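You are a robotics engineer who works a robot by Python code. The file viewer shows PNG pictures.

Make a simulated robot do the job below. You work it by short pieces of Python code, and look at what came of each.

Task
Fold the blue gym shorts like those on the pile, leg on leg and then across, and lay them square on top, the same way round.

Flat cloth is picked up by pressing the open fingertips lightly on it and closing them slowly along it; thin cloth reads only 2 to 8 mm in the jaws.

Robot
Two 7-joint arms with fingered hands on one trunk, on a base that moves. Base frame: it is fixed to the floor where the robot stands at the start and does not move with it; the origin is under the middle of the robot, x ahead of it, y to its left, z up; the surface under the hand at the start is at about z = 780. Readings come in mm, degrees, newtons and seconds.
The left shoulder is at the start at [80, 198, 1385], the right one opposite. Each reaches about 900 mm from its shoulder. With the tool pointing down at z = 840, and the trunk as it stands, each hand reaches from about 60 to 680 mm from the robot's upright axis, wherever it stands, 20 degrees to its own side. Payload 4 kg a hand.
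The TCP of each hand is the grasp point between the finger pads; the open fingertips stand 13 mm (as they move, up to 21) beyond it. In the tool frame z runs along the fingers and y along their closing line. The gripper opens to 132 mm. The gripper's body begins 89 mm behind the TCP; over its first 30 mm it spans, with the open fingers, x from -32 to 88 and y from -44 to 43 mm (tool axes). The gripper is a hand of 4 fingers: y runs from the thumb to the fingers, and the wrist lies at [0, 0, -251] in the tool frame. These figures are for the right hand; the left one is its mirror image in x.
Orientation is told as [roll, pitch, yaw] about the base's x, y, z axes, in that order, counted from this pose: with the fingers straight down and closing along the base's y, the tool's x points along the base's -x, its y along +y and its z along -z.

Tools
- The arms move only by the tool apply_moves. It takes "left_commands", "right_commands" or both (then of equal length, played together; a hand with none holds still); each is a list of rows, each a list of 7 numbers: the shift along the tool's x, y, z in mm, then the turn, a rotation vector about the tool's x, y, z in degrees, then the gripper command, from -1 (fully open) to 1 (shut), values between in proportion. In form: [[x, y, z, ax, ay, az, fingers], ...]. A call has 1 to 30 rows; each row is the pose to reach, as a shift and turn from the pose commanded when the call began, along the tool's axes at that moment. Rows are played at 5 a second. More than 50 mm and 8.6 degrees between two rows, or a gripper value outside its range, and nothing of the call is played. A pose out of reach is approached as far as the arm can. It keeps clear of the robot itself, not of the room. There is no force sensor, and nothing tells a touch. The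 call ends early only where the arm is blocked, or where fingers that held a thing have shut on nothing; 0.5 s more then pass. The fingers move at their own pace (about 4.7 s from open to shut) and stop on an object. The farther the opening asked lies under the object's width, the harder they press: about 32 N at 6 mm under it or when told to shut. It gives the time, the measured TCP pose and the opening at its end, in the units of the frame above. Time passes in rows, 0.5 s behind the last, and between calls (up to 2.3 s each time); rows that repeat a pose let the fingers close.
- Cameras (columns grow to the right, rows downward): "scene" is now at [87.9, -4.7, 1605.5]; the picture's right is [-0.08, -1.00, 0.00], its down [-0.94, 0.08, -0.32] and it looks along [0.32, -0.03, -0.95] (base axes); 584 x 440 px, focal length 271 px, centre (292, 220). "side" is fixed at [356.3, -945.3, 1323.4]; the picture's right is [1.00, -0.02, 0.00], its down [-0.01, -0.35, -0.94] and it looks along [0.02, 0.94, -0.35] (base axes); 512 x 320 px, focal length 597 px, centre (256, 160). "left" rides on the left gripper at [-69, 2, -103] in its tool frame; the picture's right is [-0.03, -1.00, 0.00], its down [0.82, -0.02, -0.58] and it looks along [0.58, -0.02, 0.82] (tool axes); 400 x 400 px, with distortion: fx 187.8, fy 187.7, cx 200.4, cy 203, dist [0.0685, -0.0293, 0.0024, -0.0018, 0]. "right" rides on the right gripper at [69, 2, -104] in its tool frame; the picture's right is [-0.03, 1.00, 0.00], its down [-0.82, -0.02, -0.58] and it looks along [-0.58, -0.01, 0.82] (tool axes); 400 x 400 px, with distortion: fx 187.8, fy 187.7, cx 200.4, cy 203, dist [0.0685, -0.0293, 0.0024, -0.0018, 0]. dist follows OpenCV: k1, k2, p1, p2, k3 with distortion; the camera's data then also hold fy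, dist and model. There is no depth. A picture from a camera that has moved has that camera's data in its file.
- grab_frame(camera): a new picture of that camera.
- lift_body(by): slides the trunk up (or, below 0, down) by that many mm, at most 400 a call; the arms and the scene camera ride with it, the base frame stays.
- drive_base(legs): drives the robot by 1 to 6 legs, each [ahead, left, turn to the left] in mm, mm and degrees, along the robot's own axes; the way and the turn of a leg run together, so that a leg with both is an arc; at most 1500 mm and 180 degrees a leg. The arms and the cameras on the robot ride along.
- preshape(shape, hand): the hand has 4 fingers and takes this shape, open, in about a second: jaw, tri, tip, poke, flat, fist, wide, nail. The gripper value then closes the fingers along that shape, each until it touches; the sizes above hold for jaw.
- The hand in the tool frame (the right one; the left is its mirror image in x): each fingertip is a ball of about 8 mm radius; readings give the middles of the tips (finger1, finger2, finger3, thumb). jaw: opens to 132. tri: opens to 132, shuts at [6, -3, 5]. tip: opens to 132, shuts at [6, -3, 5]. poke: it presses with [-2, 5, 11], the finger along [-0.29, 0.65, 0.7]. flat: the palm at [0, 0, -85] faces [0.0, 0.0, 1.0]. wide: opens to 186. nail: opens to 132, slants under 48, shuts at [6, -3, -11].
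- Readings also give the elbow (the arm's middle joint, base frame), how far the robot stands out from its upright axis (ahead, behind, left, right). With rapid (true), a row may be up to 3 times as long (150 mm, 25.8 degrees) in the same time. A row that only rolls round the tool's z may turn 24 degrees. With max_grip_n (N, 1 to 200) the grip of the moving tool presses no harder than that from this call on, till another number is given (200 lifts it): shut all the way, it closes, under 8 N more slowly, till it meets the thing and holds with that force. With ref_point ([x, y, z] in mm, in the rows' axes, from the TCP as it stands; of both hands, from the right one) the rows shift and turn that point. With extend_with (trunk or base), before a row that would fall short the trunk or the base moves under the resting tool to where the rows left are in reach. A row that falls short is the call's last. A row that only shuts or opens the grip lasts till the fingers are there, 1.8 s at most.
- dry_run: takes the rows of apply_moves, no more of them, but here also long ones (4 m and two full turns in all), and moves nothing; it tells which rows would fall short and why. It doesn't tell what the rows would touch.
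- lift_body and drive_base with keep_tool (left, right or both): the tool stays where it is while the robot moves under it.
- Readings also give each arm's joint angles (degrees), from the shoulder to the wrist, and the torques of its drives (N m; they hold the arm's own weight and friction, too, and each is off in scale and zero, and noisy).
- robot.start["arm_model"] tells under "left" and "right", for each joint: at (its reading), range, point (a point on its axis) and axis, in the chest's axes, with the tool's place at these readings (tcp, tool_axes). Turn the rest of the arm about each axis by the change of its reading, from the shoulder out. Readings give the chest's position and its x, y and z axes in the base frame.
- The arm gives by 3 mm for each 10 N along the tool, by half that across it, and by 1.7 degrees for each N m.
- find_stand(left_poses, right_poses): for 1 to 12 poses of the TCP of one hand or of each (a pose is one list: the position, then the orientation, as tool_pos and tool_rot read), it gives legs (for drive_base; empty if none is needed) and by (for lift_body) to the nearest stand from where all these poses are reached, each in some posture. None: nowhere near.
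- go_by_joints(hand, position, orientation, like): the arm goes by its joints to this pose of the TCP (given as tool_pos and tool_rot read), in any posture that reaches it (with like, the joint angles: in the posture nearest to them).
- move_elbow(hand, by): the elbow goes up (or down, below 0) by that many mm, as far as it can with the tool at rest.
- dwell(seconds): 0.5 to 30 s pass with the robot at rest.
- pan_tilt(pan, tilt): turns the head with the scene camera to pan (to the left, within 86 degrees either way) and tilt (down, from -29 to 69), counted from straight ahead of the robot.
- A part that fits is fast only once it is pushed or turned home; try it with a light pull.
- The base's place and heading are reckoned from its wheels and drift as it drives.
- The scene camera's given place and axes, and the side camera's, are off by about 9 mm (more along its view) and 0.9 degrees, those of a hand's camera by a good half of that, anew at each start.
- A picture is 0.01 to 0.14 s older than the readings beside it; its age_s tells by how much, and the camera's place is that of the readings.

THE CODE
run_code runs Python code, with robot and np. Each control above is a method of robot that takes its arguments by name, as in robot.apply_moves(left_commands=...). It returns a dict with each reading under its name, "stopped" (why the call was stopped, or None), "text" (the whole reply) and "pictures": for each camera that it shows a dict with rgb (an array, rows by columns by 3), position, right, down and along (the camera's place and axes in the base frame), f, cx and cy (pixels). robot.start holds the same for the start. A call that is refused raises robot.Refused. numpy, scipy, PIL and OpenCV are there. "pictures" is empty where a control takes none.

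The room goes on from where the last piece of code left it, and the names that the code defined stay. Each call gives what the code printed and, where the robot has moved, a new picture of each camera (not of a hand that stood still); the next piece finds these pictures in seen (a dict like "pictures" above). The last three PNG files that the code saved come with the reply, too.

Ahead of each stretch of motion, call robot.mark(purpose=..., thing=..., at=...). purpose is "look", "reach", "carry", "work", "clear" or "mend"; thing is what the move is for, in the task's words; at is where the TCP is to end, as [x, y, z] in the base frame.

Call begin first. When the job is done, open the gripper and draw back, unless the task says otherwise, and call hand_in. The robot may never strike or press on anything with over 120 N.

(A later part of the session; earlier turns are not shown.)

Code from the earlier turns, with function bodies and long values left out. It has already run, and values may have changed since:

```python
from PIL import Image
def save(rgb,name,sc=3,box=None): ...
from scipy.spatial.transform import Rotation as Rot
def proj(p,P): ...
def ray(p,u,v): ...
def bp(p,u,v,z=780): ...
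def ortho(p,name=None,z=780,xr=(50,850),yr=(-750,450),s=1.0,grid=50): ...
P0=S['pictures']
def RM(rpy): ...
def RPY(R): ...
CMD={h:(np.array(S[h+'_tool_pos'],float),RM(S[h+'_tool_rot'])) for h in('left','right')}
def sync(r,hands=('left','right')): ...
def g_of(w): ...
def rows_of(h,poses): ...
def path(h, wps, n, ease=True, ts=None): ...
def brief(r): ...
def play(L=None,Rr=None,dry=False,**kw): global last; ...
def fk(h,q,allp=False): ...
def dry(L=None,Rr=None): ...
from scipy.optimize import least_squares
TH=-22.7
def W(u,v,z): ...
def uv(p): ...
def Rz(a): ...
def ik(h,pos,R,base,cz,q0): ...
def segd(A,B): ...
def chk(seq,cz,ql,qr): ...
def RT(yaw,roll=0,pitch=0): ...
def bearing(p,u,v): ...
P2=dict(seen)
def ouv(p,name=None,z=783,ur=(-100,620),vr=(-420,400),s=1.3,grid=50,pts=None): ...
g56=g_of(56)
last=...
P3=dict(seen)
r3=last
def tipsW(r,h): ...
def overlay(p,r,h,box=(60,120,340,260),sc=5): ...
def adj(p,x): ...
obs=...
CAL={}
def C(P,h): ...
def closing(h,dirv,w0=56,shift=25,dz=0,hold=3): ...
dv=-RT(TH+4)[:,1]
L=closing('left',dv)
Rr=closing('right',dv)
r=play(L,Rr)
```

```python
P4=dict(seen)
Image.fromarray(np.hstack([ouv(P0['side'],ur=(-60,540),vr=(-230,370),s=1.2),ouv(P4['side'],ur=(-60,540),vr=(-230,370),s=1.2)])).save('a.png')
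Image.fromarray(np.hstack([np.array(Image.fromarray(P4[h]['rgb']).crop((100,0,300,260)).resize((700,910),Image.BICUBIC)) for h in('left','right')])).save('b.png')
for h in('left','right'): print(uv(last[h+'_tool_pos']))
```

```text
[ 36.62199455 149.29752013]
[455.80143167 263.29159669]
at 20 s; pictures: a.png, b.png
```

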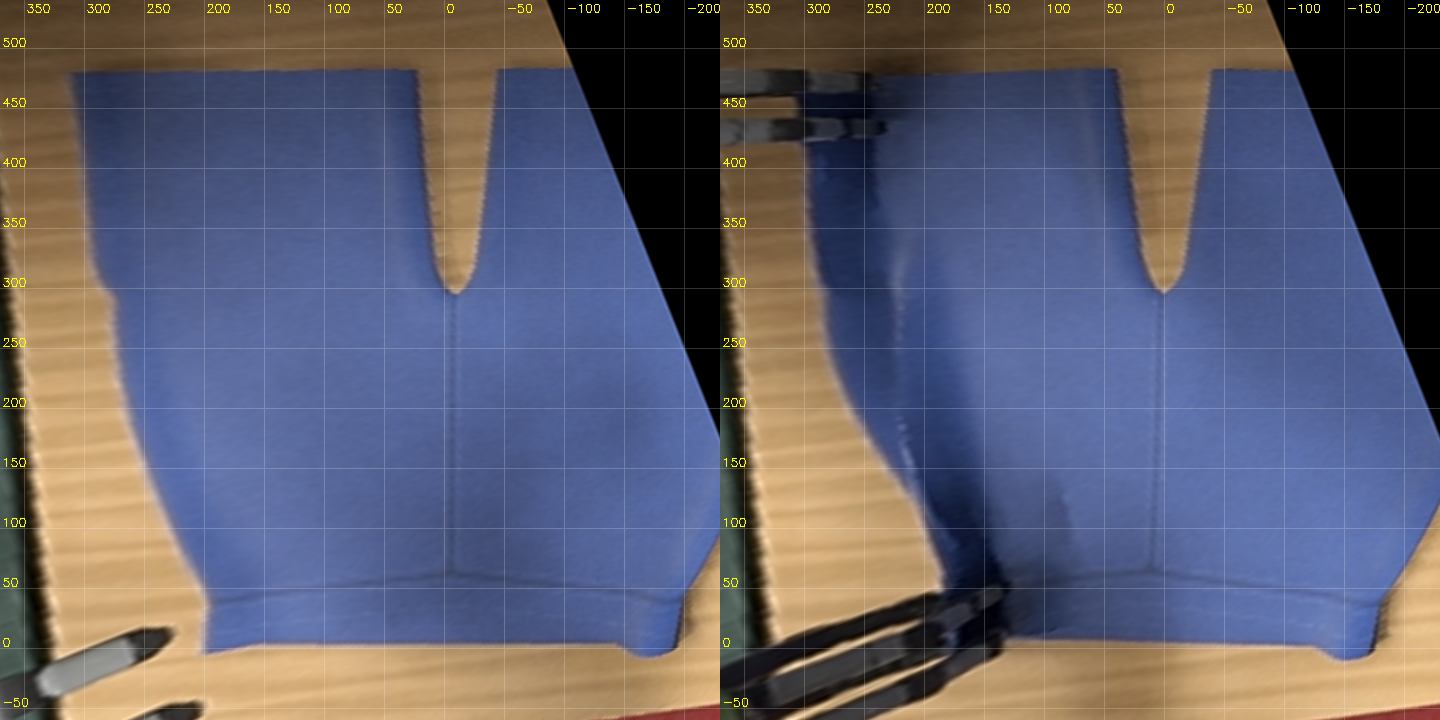

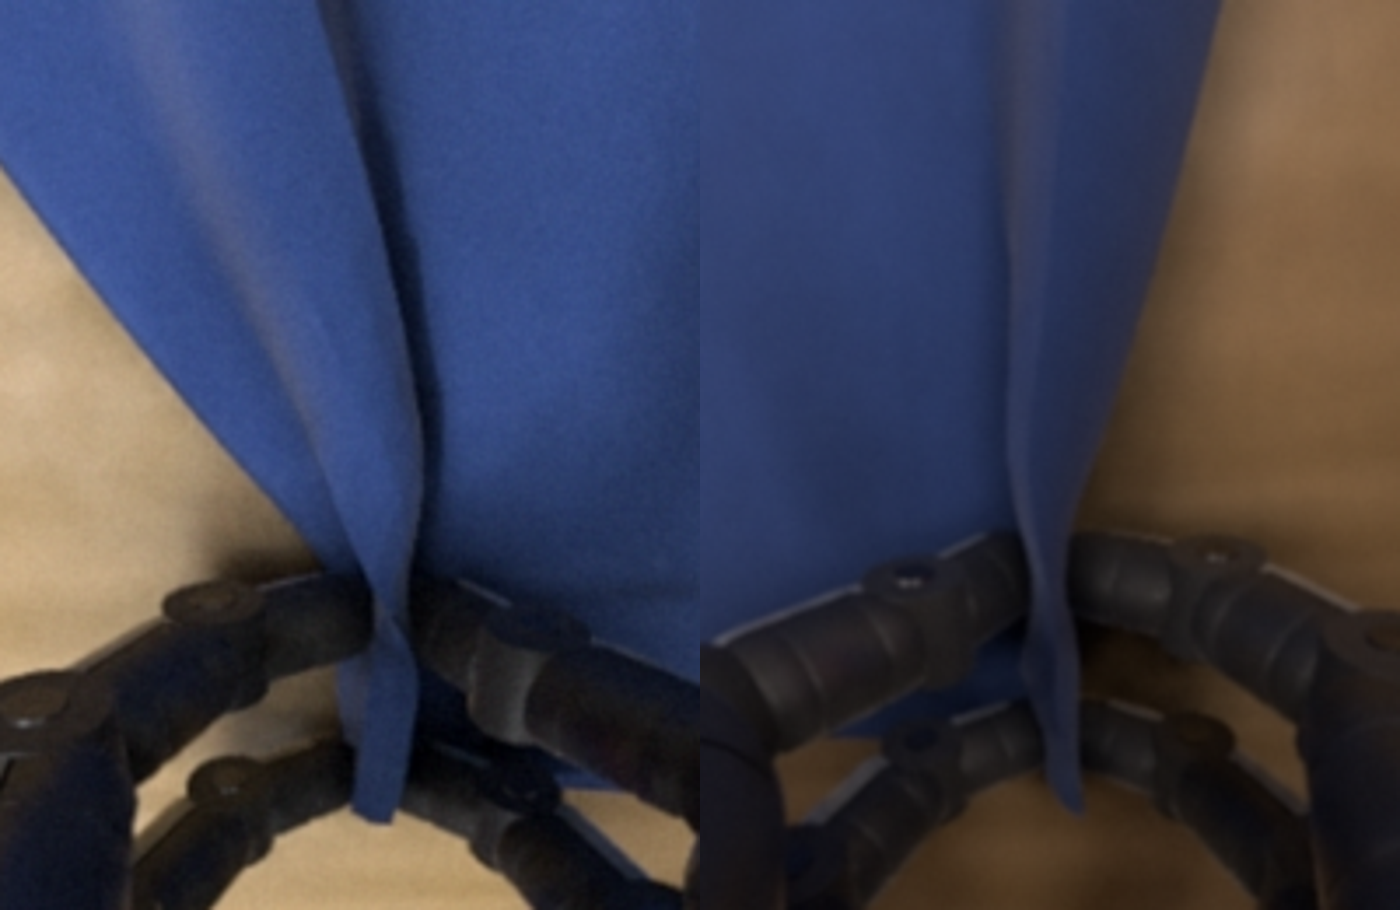

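```python
def refl(p,a=(0,21.),b=(480,13.)):
    a=np.array(a,float);d=np.array(b,float)-a;d/=np.linalg.norm(d);q=np.array(p,float)-a
    return a+2*(q@d)*d-q
N0=uv(last['left_tool_pos']);G0=uv(last['right_tool_pos']);N9=refl(N0);G9=refl(G0);print(N9,G9)
Nl=np.array([35,99.]);Gl=np.array([450,174.])
Nm,Gm=refl(Nl),refl(Gl)
ang=np.degrees(np.arctan2(*(Gm-Nm)[::-1])-np.arctan2(*(Gl-Nl)[::-1]))
bb=last['robot x, y, heading'];R2=Rz(ang)[:2,:2]
b2=np.r_[W(*Nm,0)[:2]+R2@(np.array(bb[:2])-W(*Nl,0)[:2]),bb[2]+ang];print(ang,b2)
seq=[(bb,(W(*Nl,880),RT(TH+10)),(W(*Gl,960),RT(TH+10))),(tuple(b2.round()),(W(*Nm,880),RT(TH+10+ang)),(W(*Gm,960),RT(TH+10+ang))),(tuple(b2.round()),(W(*N9,805),RT(TH-6,12)),(W(*G9,808),RT(TH-6,25)))]
chk(seq,1258,last['left_joint angles'],last['right_joint angles'])
L=path('left',[(W(36,133,833),RT(TH+6),1),(W(*Nl,880),RT(TH+10),1)],13,ts=[0,.45,1])
Rr=path('right',[(W(453,236,878),RT(TH+6),1),(W(*Gl,960),RT(TH+10),1)],13,ts=[0,.46,1])
r=dry(L,Rr)
if 'every row is in reach' in r['text']:
    robot.mark(purpose='work',thing='fold the shorts leg on leg',at=list(W(*G9,808).round()))
    r=play(L,Rr)
```

```text
[  32.32625825 -108.44665767] [ 447.47413523 -236.34618947]
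-22.397857400661632 [-3.56490508 52.28099443  5.8021426 ]
[70.4, 88.3, 28.2] L [ -52.  -46.   90.   68.  120.  148. -139.] 0.0 elb [  68.  290. 1046.] | R [ 14.  23.  70.  15. 127. 139.  63.] 0.0 elb [ 457.    7. 1148.] gap 187
(np.float64(-4.0), np.float64(52.0), np.float64(6.0)) L [ -52.  -46.   90.   68.  120.  148. -139.] 0.0 elb [  71.  239. 1046.] | R [ 15.  23.  70.  15. 127. 139.  63.] 0.0 elb [ 323. -170. 1148.] gap 187
(np.float64(-4.0), np.float64(52.0), np.float64(6.0)) L [ -67.  -29.   73.   59.  114.  141. -115.] 0.0 elb [  84.  202. 1015.] | R [ 36.  15.  40.  42. 164. 121.  51.] 0.0 elb [ 272. -238. 1031.] gap 131
every row is in reach
t 22.9 stopped None
left [337.5, 169.4, 879.4] [-0.1, 0.2, -12.6] w 15.8 elbow [68.0, 290.0, 1042.0] q [-52.5, -43.2, 86.3, 70.6, 117.9, 150.4, -140.5]
   tips [[-18.4, 7.7, 1.6], [17.7, 9.7, 1.5], [17.7, -9.8, 2.0], [-19.2, -9.9, 1.8]] tq [-0.76, 4.2, 10.05, 6.34, -0.08, 0.07, -0.1]
right [748.9, 78.1, 958.9] [0.2, 0.1, -12.6] w 14.7 elbow [463.0, 9.0, 1117.0] q [14.7, 23.2, 57.6, 33.9, 116.1, 152.7, 52.1]
   tips [[18.0, 7.1, 1.1], [-18.0, 7.0, 1.4], [-18.9, -7.3, 1.0], [19.5, -9.0, 2.8]] tq [-0.68, 14.81, 14.11, 7.07, -0.13, 0.13, -0.07]
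base [70.4, 88.3, 28.2] chest [70.1, 88.9, 1262.6]
at 23 s; pictures: scene, right, left, side
```

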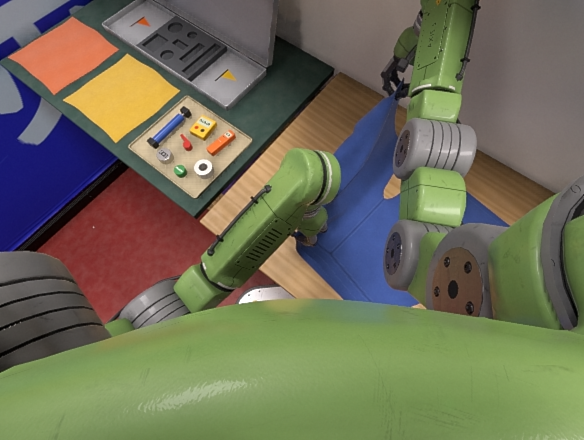

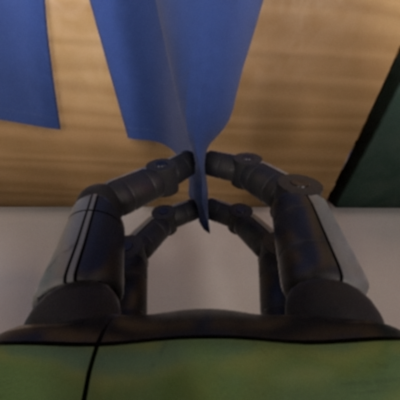

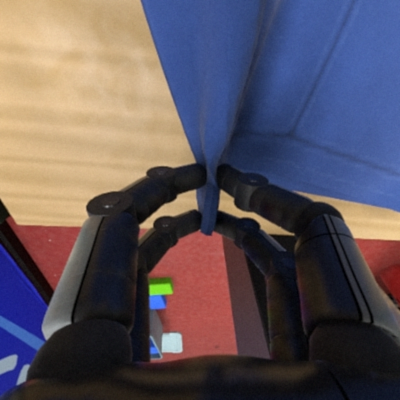

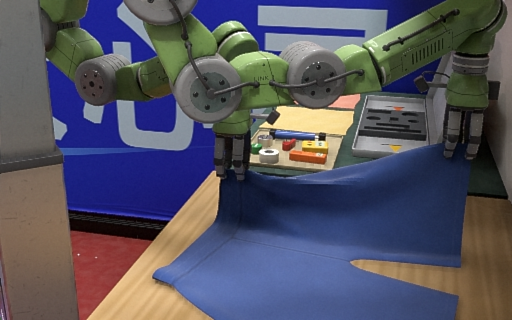

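```python
def leg_to(b,cur=None):
    cur=last['robot x, y, heading'] if cur is None else cur;da=b[2]-cur[2]
    d=Rz(-(cur[2]+da/2))[:2,:2]@(np.array(b[:2])-np.array(cur[:2]))/np.sinc(da/360)
    return [float(d[0]),float(d[1]),float(da)]
lg=leg_to(b2);print(lg)
r=robot.drive_base(legs=[lg]);last=r;brief(r);sync(r)
for h in('left','right'): print(uv(last[h+'_tool_pos']))
```

```text
[-81.78391853406035, -12.900365441010134, -22.397857400661632]
t 25.1 stopped None
left [272.1, 21.9, 880.1] [0.0, 0.2, -35.4] w 15.8 elbow [72.0, 238.0, 1043.0] q [-52.3, -43.3, 86.4, 70.5, 117.9, 150.4, -140.6]
   tips [[-18.4, 7.7, 1.6], [17.7, 9.7, 1.5], [17.7, -9.8, 2.0], [-19.2, -9.9, 1.8]] tq [-0.8, 5.22, 9.63, 6.44, -0.02, -0.06, -0.1]
right [615.6, -222.4, 960.1] [0.3, 0.1, -35.4] w 14.7 elbow [327.0, -175.0, 1117.0] q [14.6, 23.5, 57.2, 33.9, 116.2, 152.7, 52.2]
   tips [[18.0, 7.1, 1.1], [-18.0, 7.0, 1.4], [-18.9, -7.3, 1.0], [17.1, -7.8, 2.6]] tq [-0.74, 14.76, 13.93, 6.98, -0.12, -0.03, 0.01]
base [-5.9, 52.0, 5.2] chest [-7.2, 50.6, 1262.6]
[ 31.75695782 -62.70179926]
[ 442.92563769 -155.51912897]
at 25 s; pictures: scene, right, left, side
```

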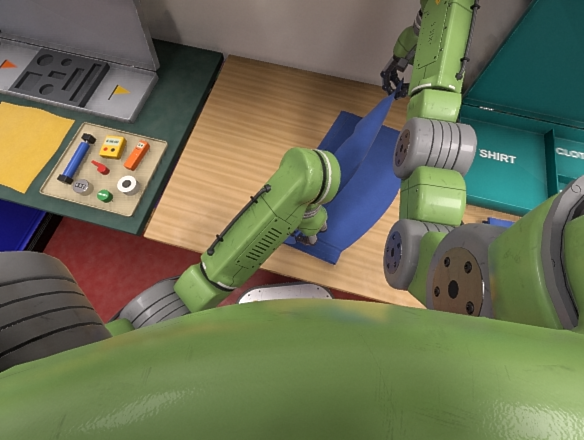

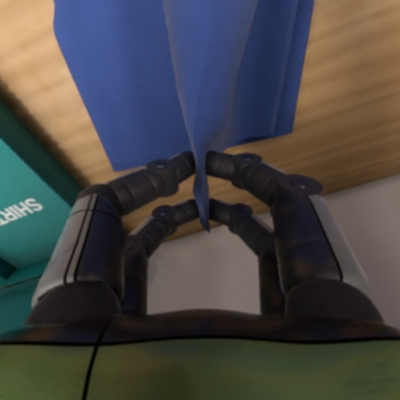

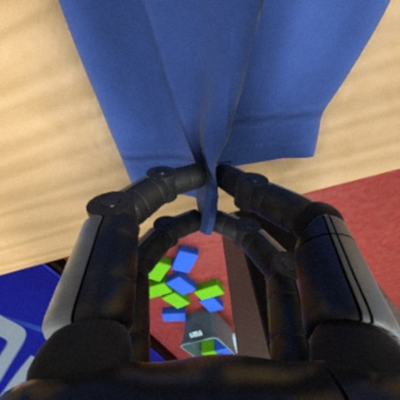

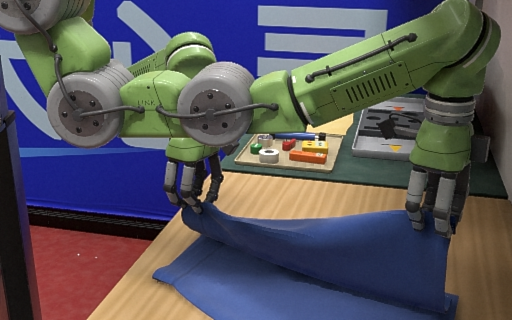

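```python
P5=dict(seen)
Image.fromarray(np.hstack([ouv(C(P5,'right'),ur=(260,560),vr=(-360,100),s=1.6,grid=20),ouv(C(P5,'left'),ur=(-100,200),vr=(-300,100),s=1.6,grid=20)])).save('a.png')
ouv(P5['scene'],'b.png',ur=(-80,620),vr=(-380,200),s=1.4)
```

```text
at 25 s; pictures: a.png, b.png
```

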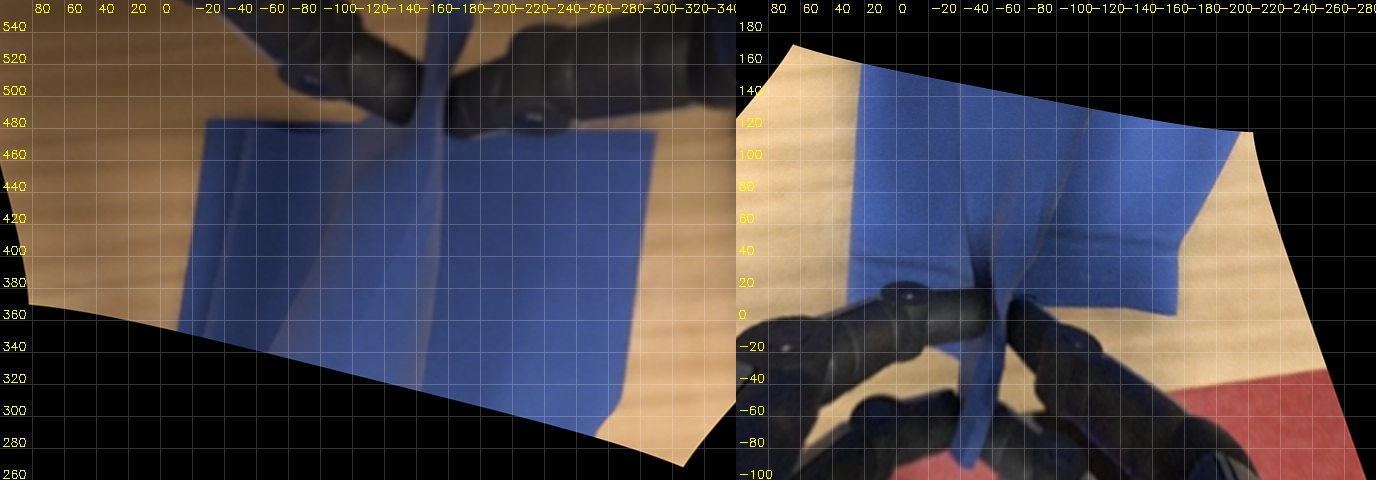

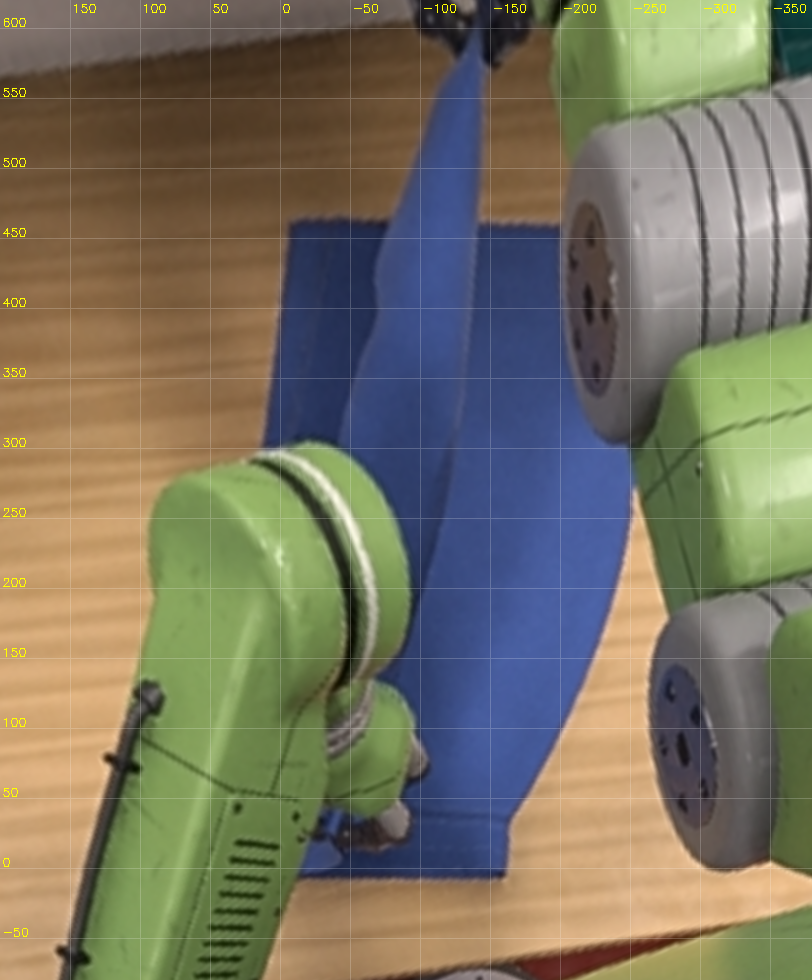

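```python
L=path('left',[(W(35,-95,842),RT(TH-9,5),1),(W(38,-107,808),RT(TH-6,10),1)],14,ts=[0,.55,1])
Rr=path('right',[(W(448,-216,882),RT(TH-9,13),1),(W(452,-242,815),RT(TH-6,25),1)],14,ts=[0,.55,1])
r=dry(L,Rr)
if 'every row is in reach' in r['text']:
    r=play(L,Rr)
```

```text
every row is in reach
t 29.4 stopped None
left [262.4, -21.7, 807.5] [10.0, 0.1, -28.8] w 15.6 elbow [86.0, 203.0, 1011.0] q [-64.9, -26.8, 68.1, 63.9, 115.2, 142.3, -117.8]
   tips [[-18.5, 8.3, 2.0], [17.7, 9.7, 1.5], [17.8, -7.7, 1.5], [-19.2, -9.9, 1.8]] tq [-0.85, 6.41, 9.77, 6.08, -0.39, -0.05, -0.15]
right [591.9, -305.7, 813.8] [25.1, -0.1, -28.8] w 14.3 elbow [273.0, -243.0, 1032.0] q [35.7, 18.9, 34.3, 45.5, 163.4, 121.8, 50.3]
   tips [[18.0, 7.1, 1.1], [-18.1, 8.0, 1.1], [-18.9, -7.3, 1.0], [19.7, -9.0, 2.1]] tq [-0.17, 13.23, 14.28, 7.59, 0.44, 0.19, -0.05]
base [-5.8, 52.0, 5.2] chest [-4.5, 50.7, 1262.9]
at 29 s; pictures: scene, right, left, side
```

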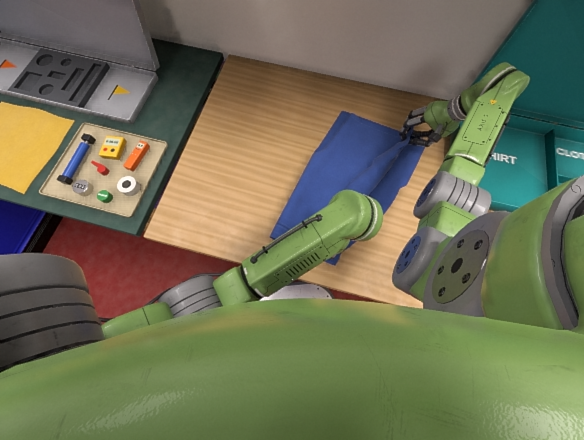

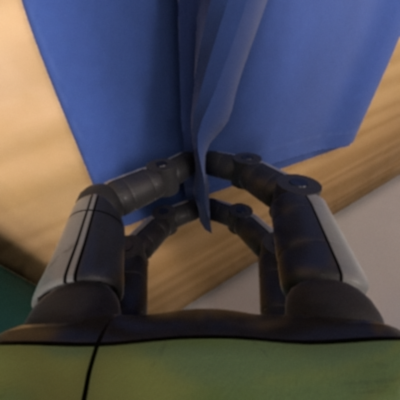

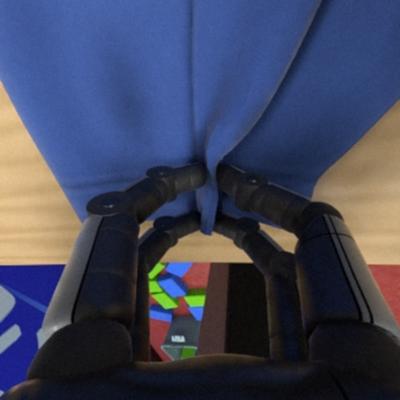

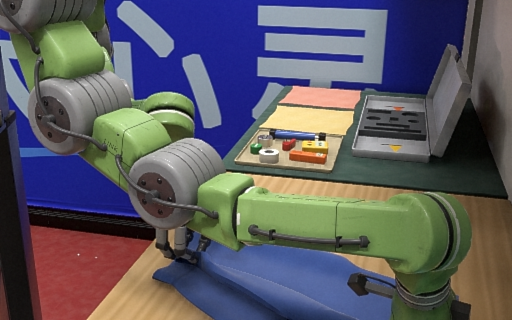

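```python
P6=dict(seen)
Image.fromarray(np.hstack([ouv(C(P6,'right'),z=786,ur=(300,560),vr=(-360,60),s=1.7,grid=20),ouv(C(P6,'left'),z=786,ur=(-100,160),vr=(-260,100),s=1.7,grid=20)])).save('a.png')
ouv(P6['scene'],'b.png',ur=(-80,620),vr=(-380,200),s=1.4)
save(P6['side']['rgb'],'c.png',4,(130,200,480,320))
```

```text
at 29 s; pictures: a.png, b.png, c.png
```

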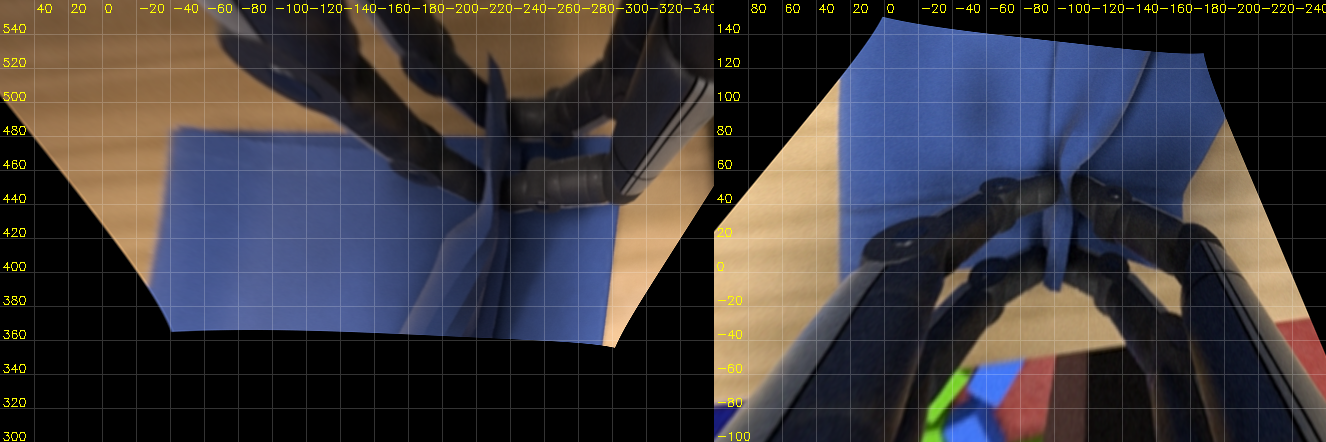

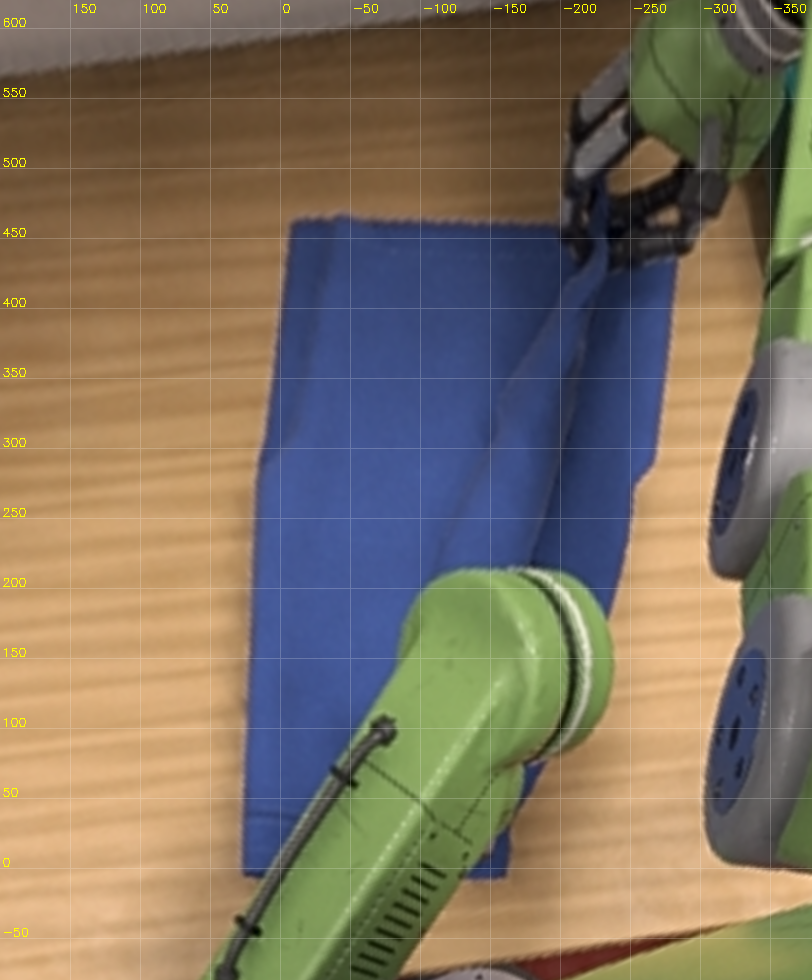

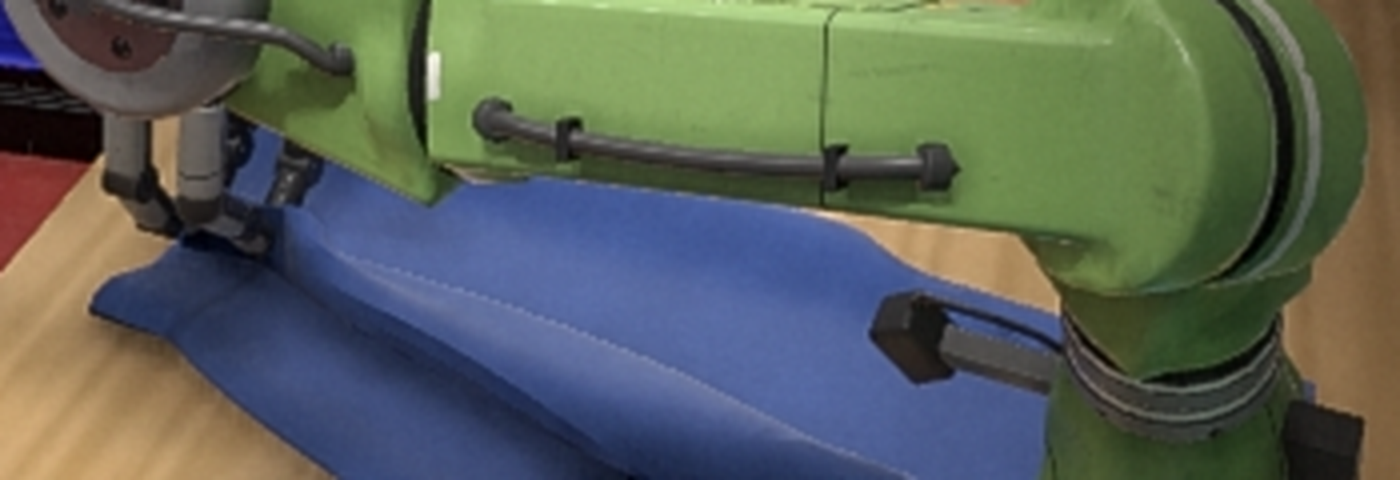

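```python
def enh(rgb,box,sc,lo=1,hi=99.5):
    im=Image.fromarray(np.asarray(rgb)).crop(box);im=im.resize((int(im.width*sc),int(im.height*sc)),Image.BICUBIC)
    a=np.array(im).astype(float);b=a[...,2];l,h=np.percentile(b,[lo,hi])
    return np.clip((a-l*0.8)/(h-l*0.8)*255,0,255).astype(np.uint8)
Image.fromarray(enh(P6['right']['rgb'],(100,0,400,220),4)).save('a.png')
Image.fromarray(enh(P6['scene']['rgb'],(260,95,440,255),7)).save('b.png')
Image.fromarray(enh(P5['right']['rgb'],(100,0,400,220),4)).save('c.png')
```

```text
at 29 s; pictures: a.png, b.png, c.png
```

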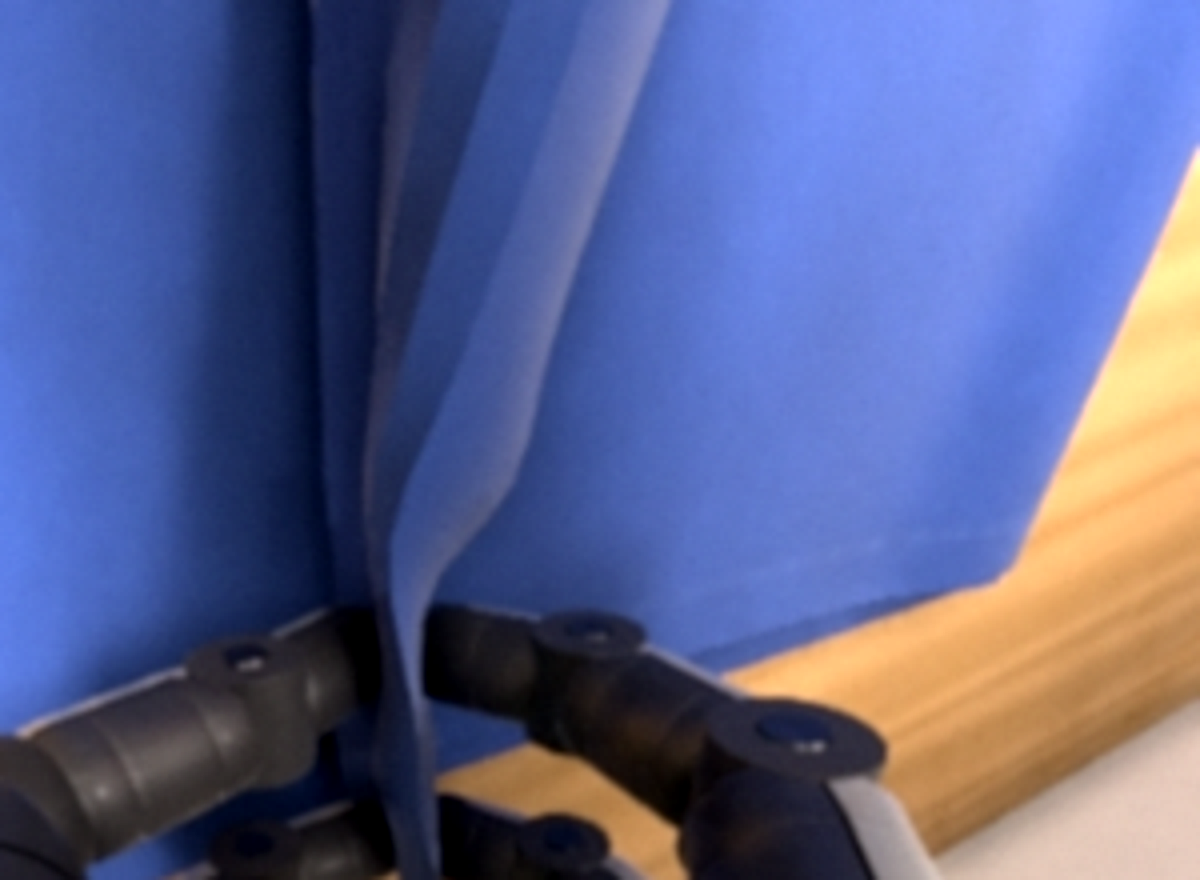

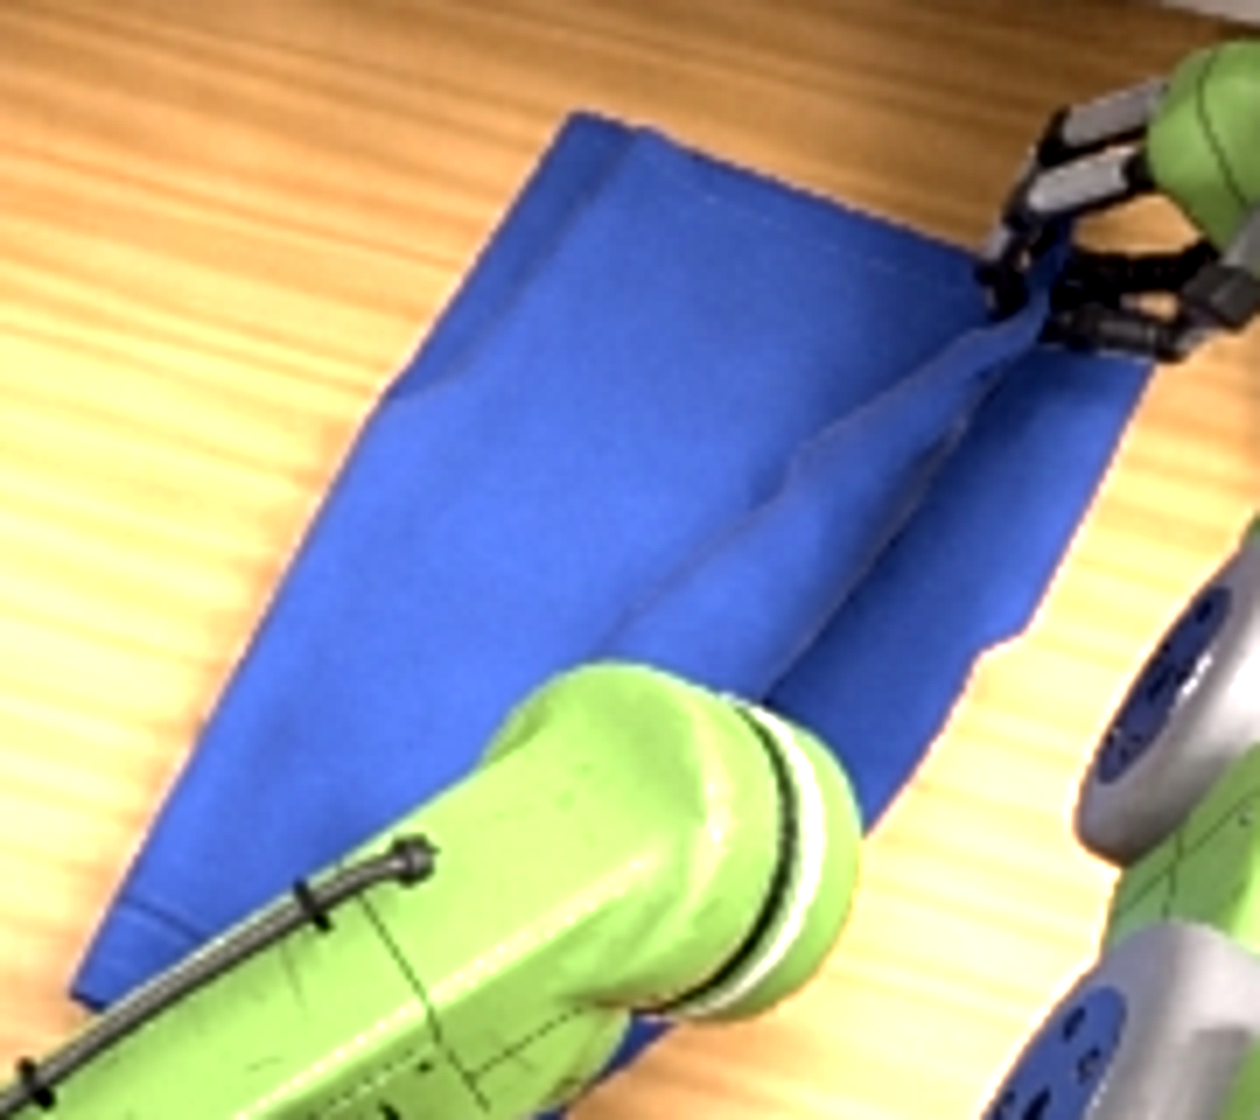

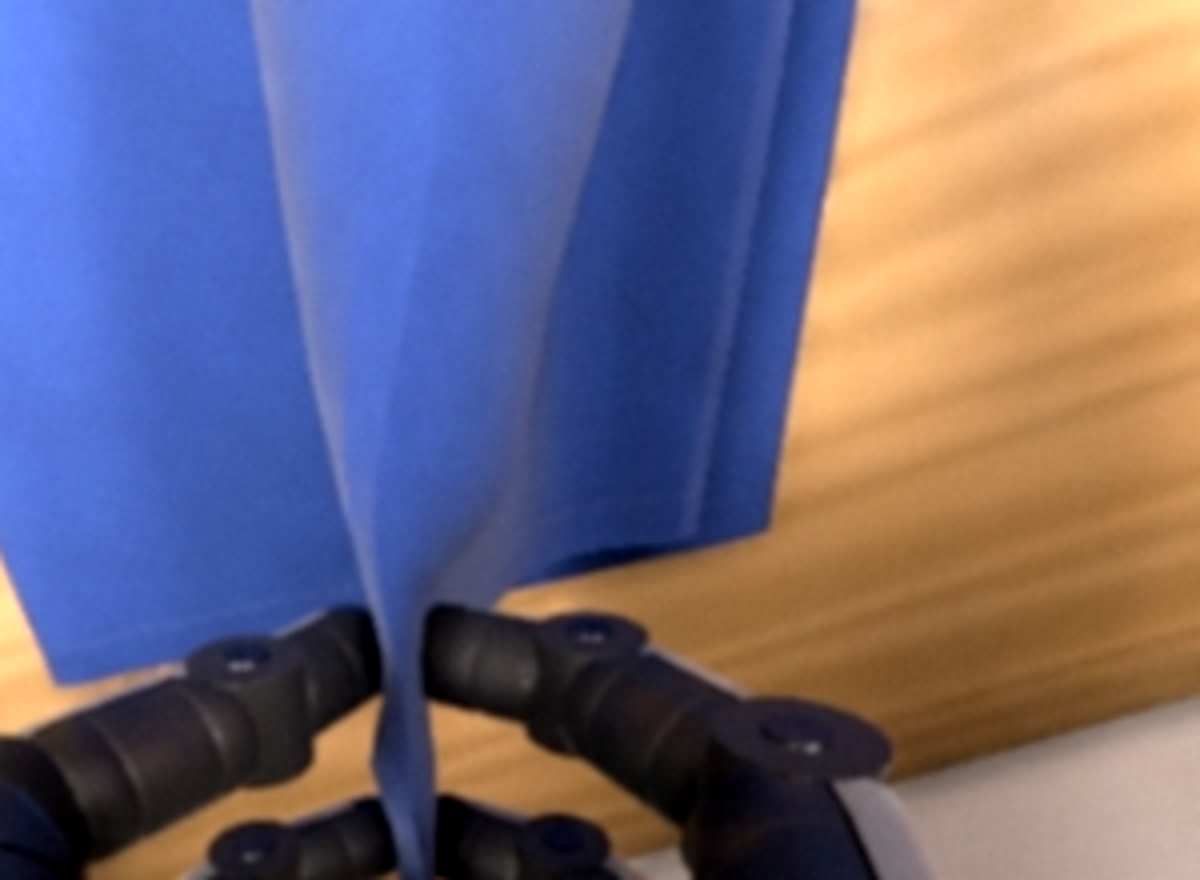

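```python
L=path('left',[(W(37,-62,852),RT(TH-4,5),1),(W(37,-2,895),RT(TH-2,0),1)],12,ts=[0,.48,1])
Rr=path('right',[(W(451,-150,912),RT(TH-4,12),1),(W(452,-22,1007),RT(TH-2,0),1)],12,ts=[0,.48,1])
r=dry(L,Rr)
if 'every row is in reach' in r['text']:
    robot.mark(purpose='mend',thing='lay the left leg of the shorts evenly on the right leg',at=list(W(452,-230,812).round()))
    r=play(L,Rr)
```

```text
every row is in reach
t 32.9 stopped None
left [301.5, 76.7, 894.5] [0.3, 0.0, -24.8] w 15.6 elbow [63.0, 250.0, 1053.0] q [-42.0, -49.5, 91.4, 72.6, 115.8, 152.4, -142.2]
   tips [[-18.3, 8.1, 0.6], [17.7, 9.7, 1.5], [17.8, -7.7, 1.5], [-19.2, -9.9, 1.8]] tq [-0.51, 4.01, 9.63, 6.27, 0.04, 0.02, -0.11]
right [677.1, -101.9, 1005.8] [0.3, 0.0, -24.8] w 14.1 elbow [379.0, -120.0, 1173.0] q [2.1, 45.0, 42.6, 25.4, 120.1, 148.0, 58.1]
   tips [[18.0, 7.1, 1.1], [-17.3, 7.0, 1.1], [-18.9, -7.3, 1.0], [19.7, -9.0, 2.1]] tq [-0.05, 17.08, 14.63, 7.28, -0.17, 0.13, -0.07]
base [-5.8, 52.0, 5.2] chest [-3.6, 52.3, 1262.9]
at 33 s; pictures: scene, right, left, side
```

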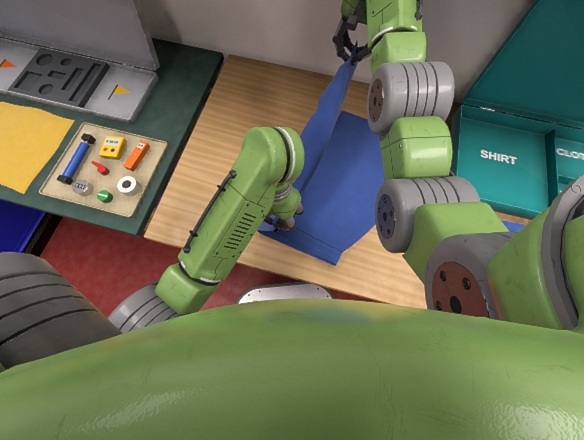

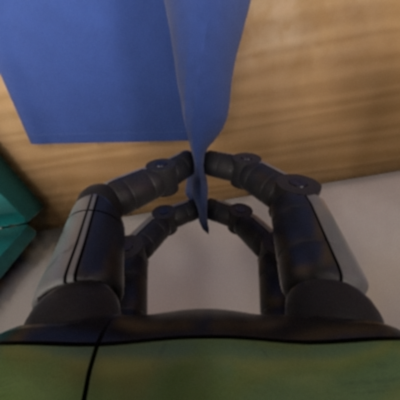

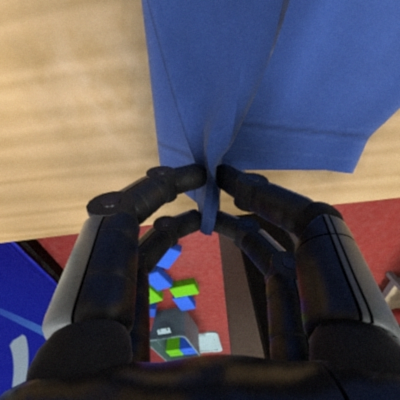

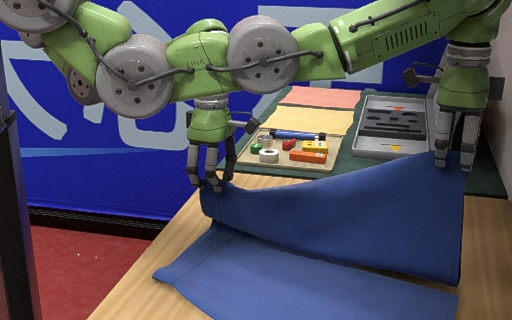

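```python
P7=dict(seen)
save(P7['side']['rgb'],'a.png',4,(130,130,490,320))
Image.fromarray(np.hstack([enh(P7['scene']['rgb'],(250,40,400,280),4),enh(P7['right']['rgb'],(100,0,280,240),4)])).save('b.png')
Image.fromarray(np.hstack([ouv(C(P7,'right'),ur=(260,560),vr=(-360,100),s=1.6,grid=20),ouv(C(P7,'left'),ur=(-100,200),vr=(-300,100),s=1.6,grid=20)])).save('c.png')
```

```text
at 33 s; pictures: a.png, b.png, c.png
```

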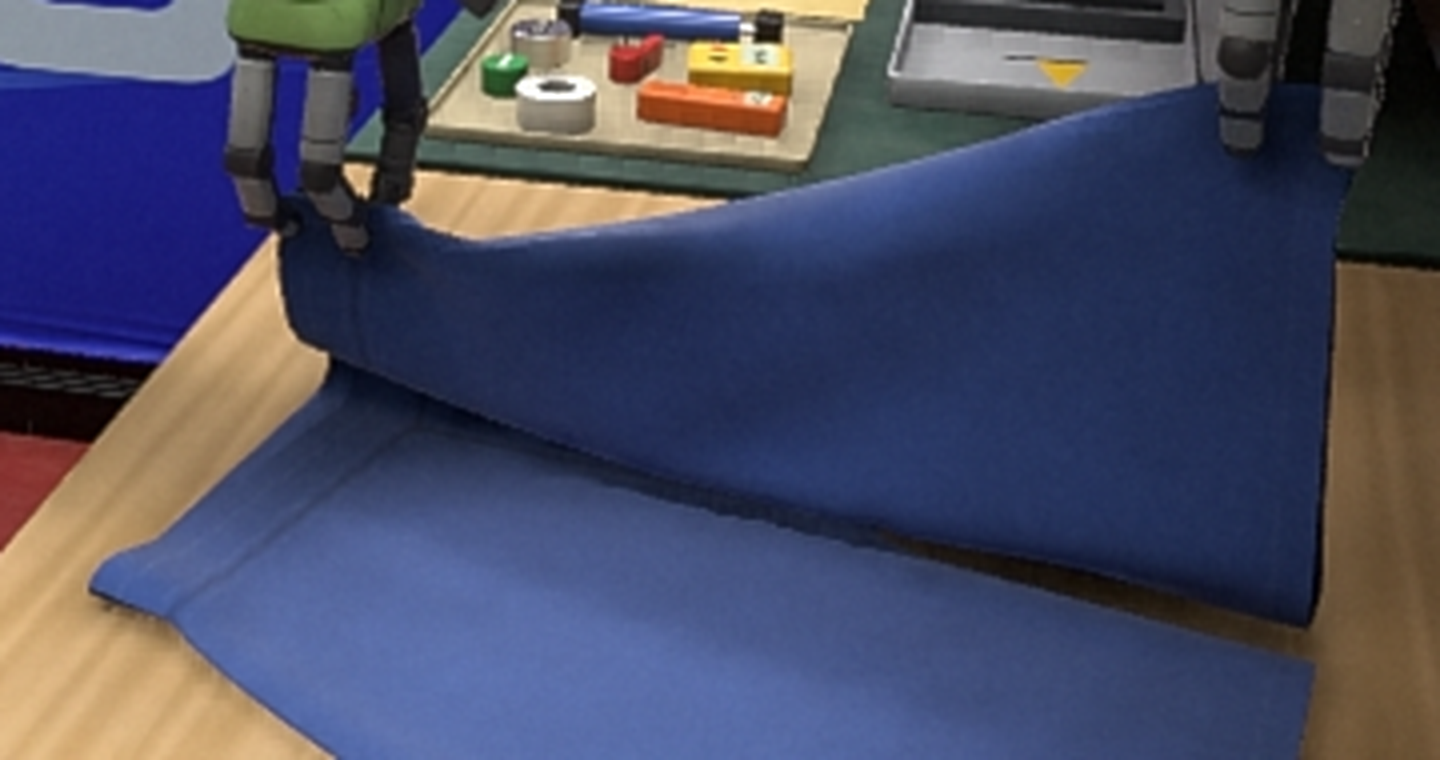

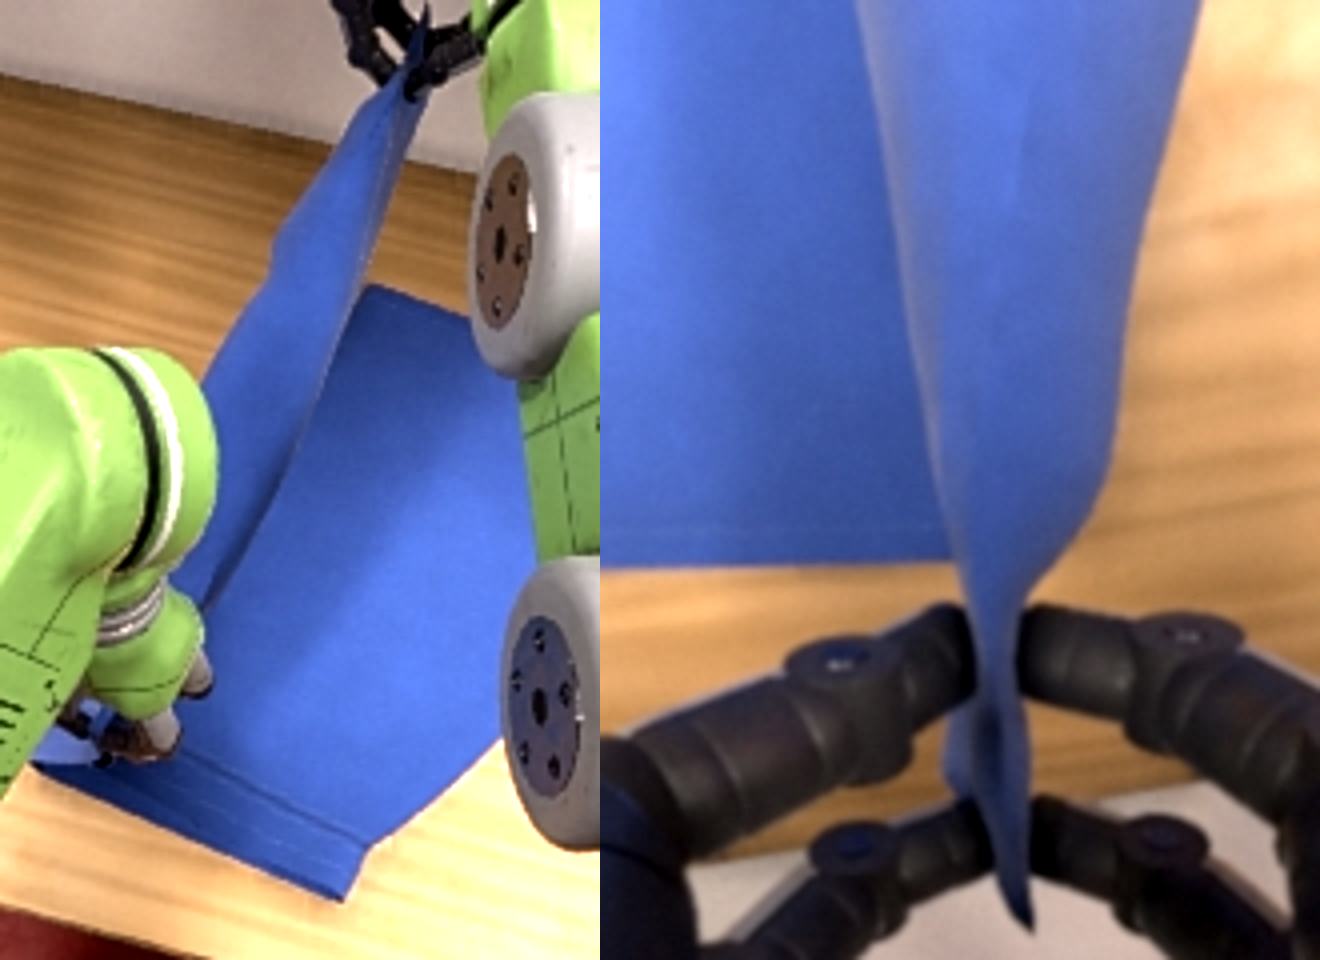

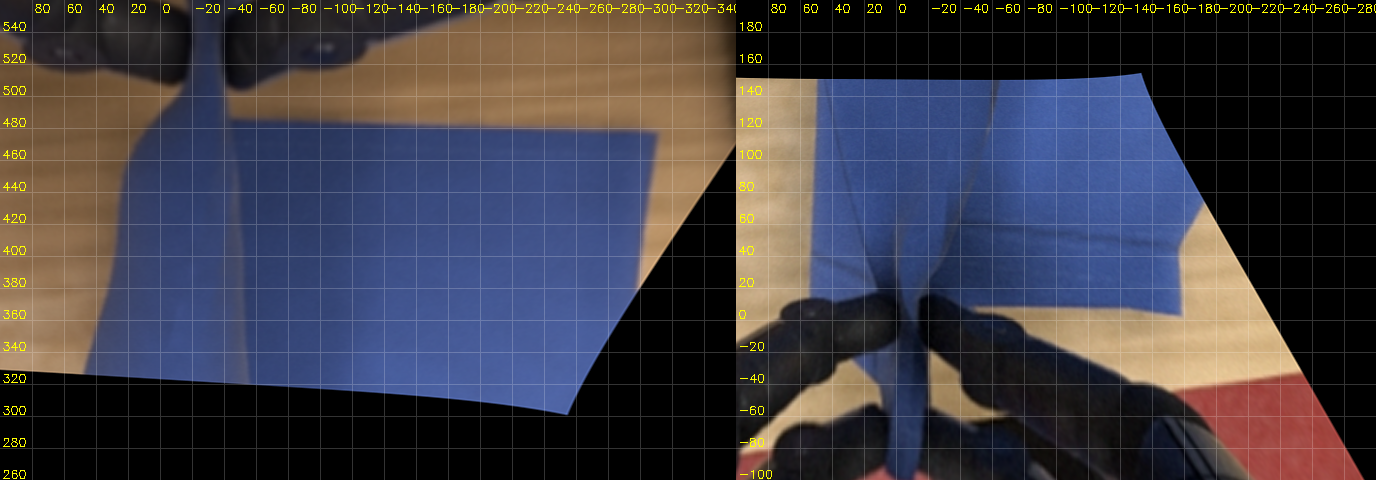

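```python
L=path('left',[(W(37,-72,838),RT(TH-4,7),1)],9)
Rr=path('right',[(W(452,-160,872),RT(TH-4,17),1)],9)
r=dry(L,Rr)
if 'every row is in reach' in r['text']:
    robot.mark(purpose='work',thing='fold the shorts leg on leg',at=list(W(452,-230,815).round()))
    r=play(L,Rr)
    P8={k:robot.grab_frame(camera=k)['pictures'][k] for k in('scene','left','right','side')}
    Image.fromarray(np.hstack([ouv(C(P8,'right'),z=787,ur=(260,560),vr=(-360,100),s=1.6,grid=20),ouv(C(P8,'left'),z=787,ur=(-100,200),vr=(-300,100),s=1.6,grid=20)])).save('c.png')
    Image.fromarray(enh(P8['scene']['rgb'],(260,85,440,265),6)).save('b.png')
```

```text
every row is in reach
t 36.5 stopped None
left [274.6, 11.6, 837.2] [6.7, 0.1, -26.7] w 15.6 elbow [78.0, 226.0, 1024.0] q [-58.2, -36.0, 77.2, 67.5, 115.3, 145.5, -124.3]
   tips [[-18.4, 7.6, 1.4], [17.7, 9.7, 1.5], [17.8, -7.7, 1.5], [-19.2, -9.9, 1.8]] tq [-0.74, 6.02, 9.77, 6.88, 0.01, -0.13, -0.09]
right [622.8, -230.3, 871.4] [16.9, -0.1, -26.6] w 14.1 elbow [298.0, -203.0, 1065.0] q [23.1, 17.1, 48.4, 40.4, 151.1, 128.4, 57.2]
   tips [[18.0, 7.1, 1.1], [-17.3, 7.0, 1.1], [-18.9, -7.3, 1.0], [19.7, -9.0, 2.1]] tq [-0.64, 13.85, 14.53, 6.8, 0.18, 0.3, 0.02]
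base [-5.8, 52.0, 5.2] chest [-4.1, 51.4, 1261.8]
at 37 s; pictures: scene, right, left, side, c.png, b.png
```

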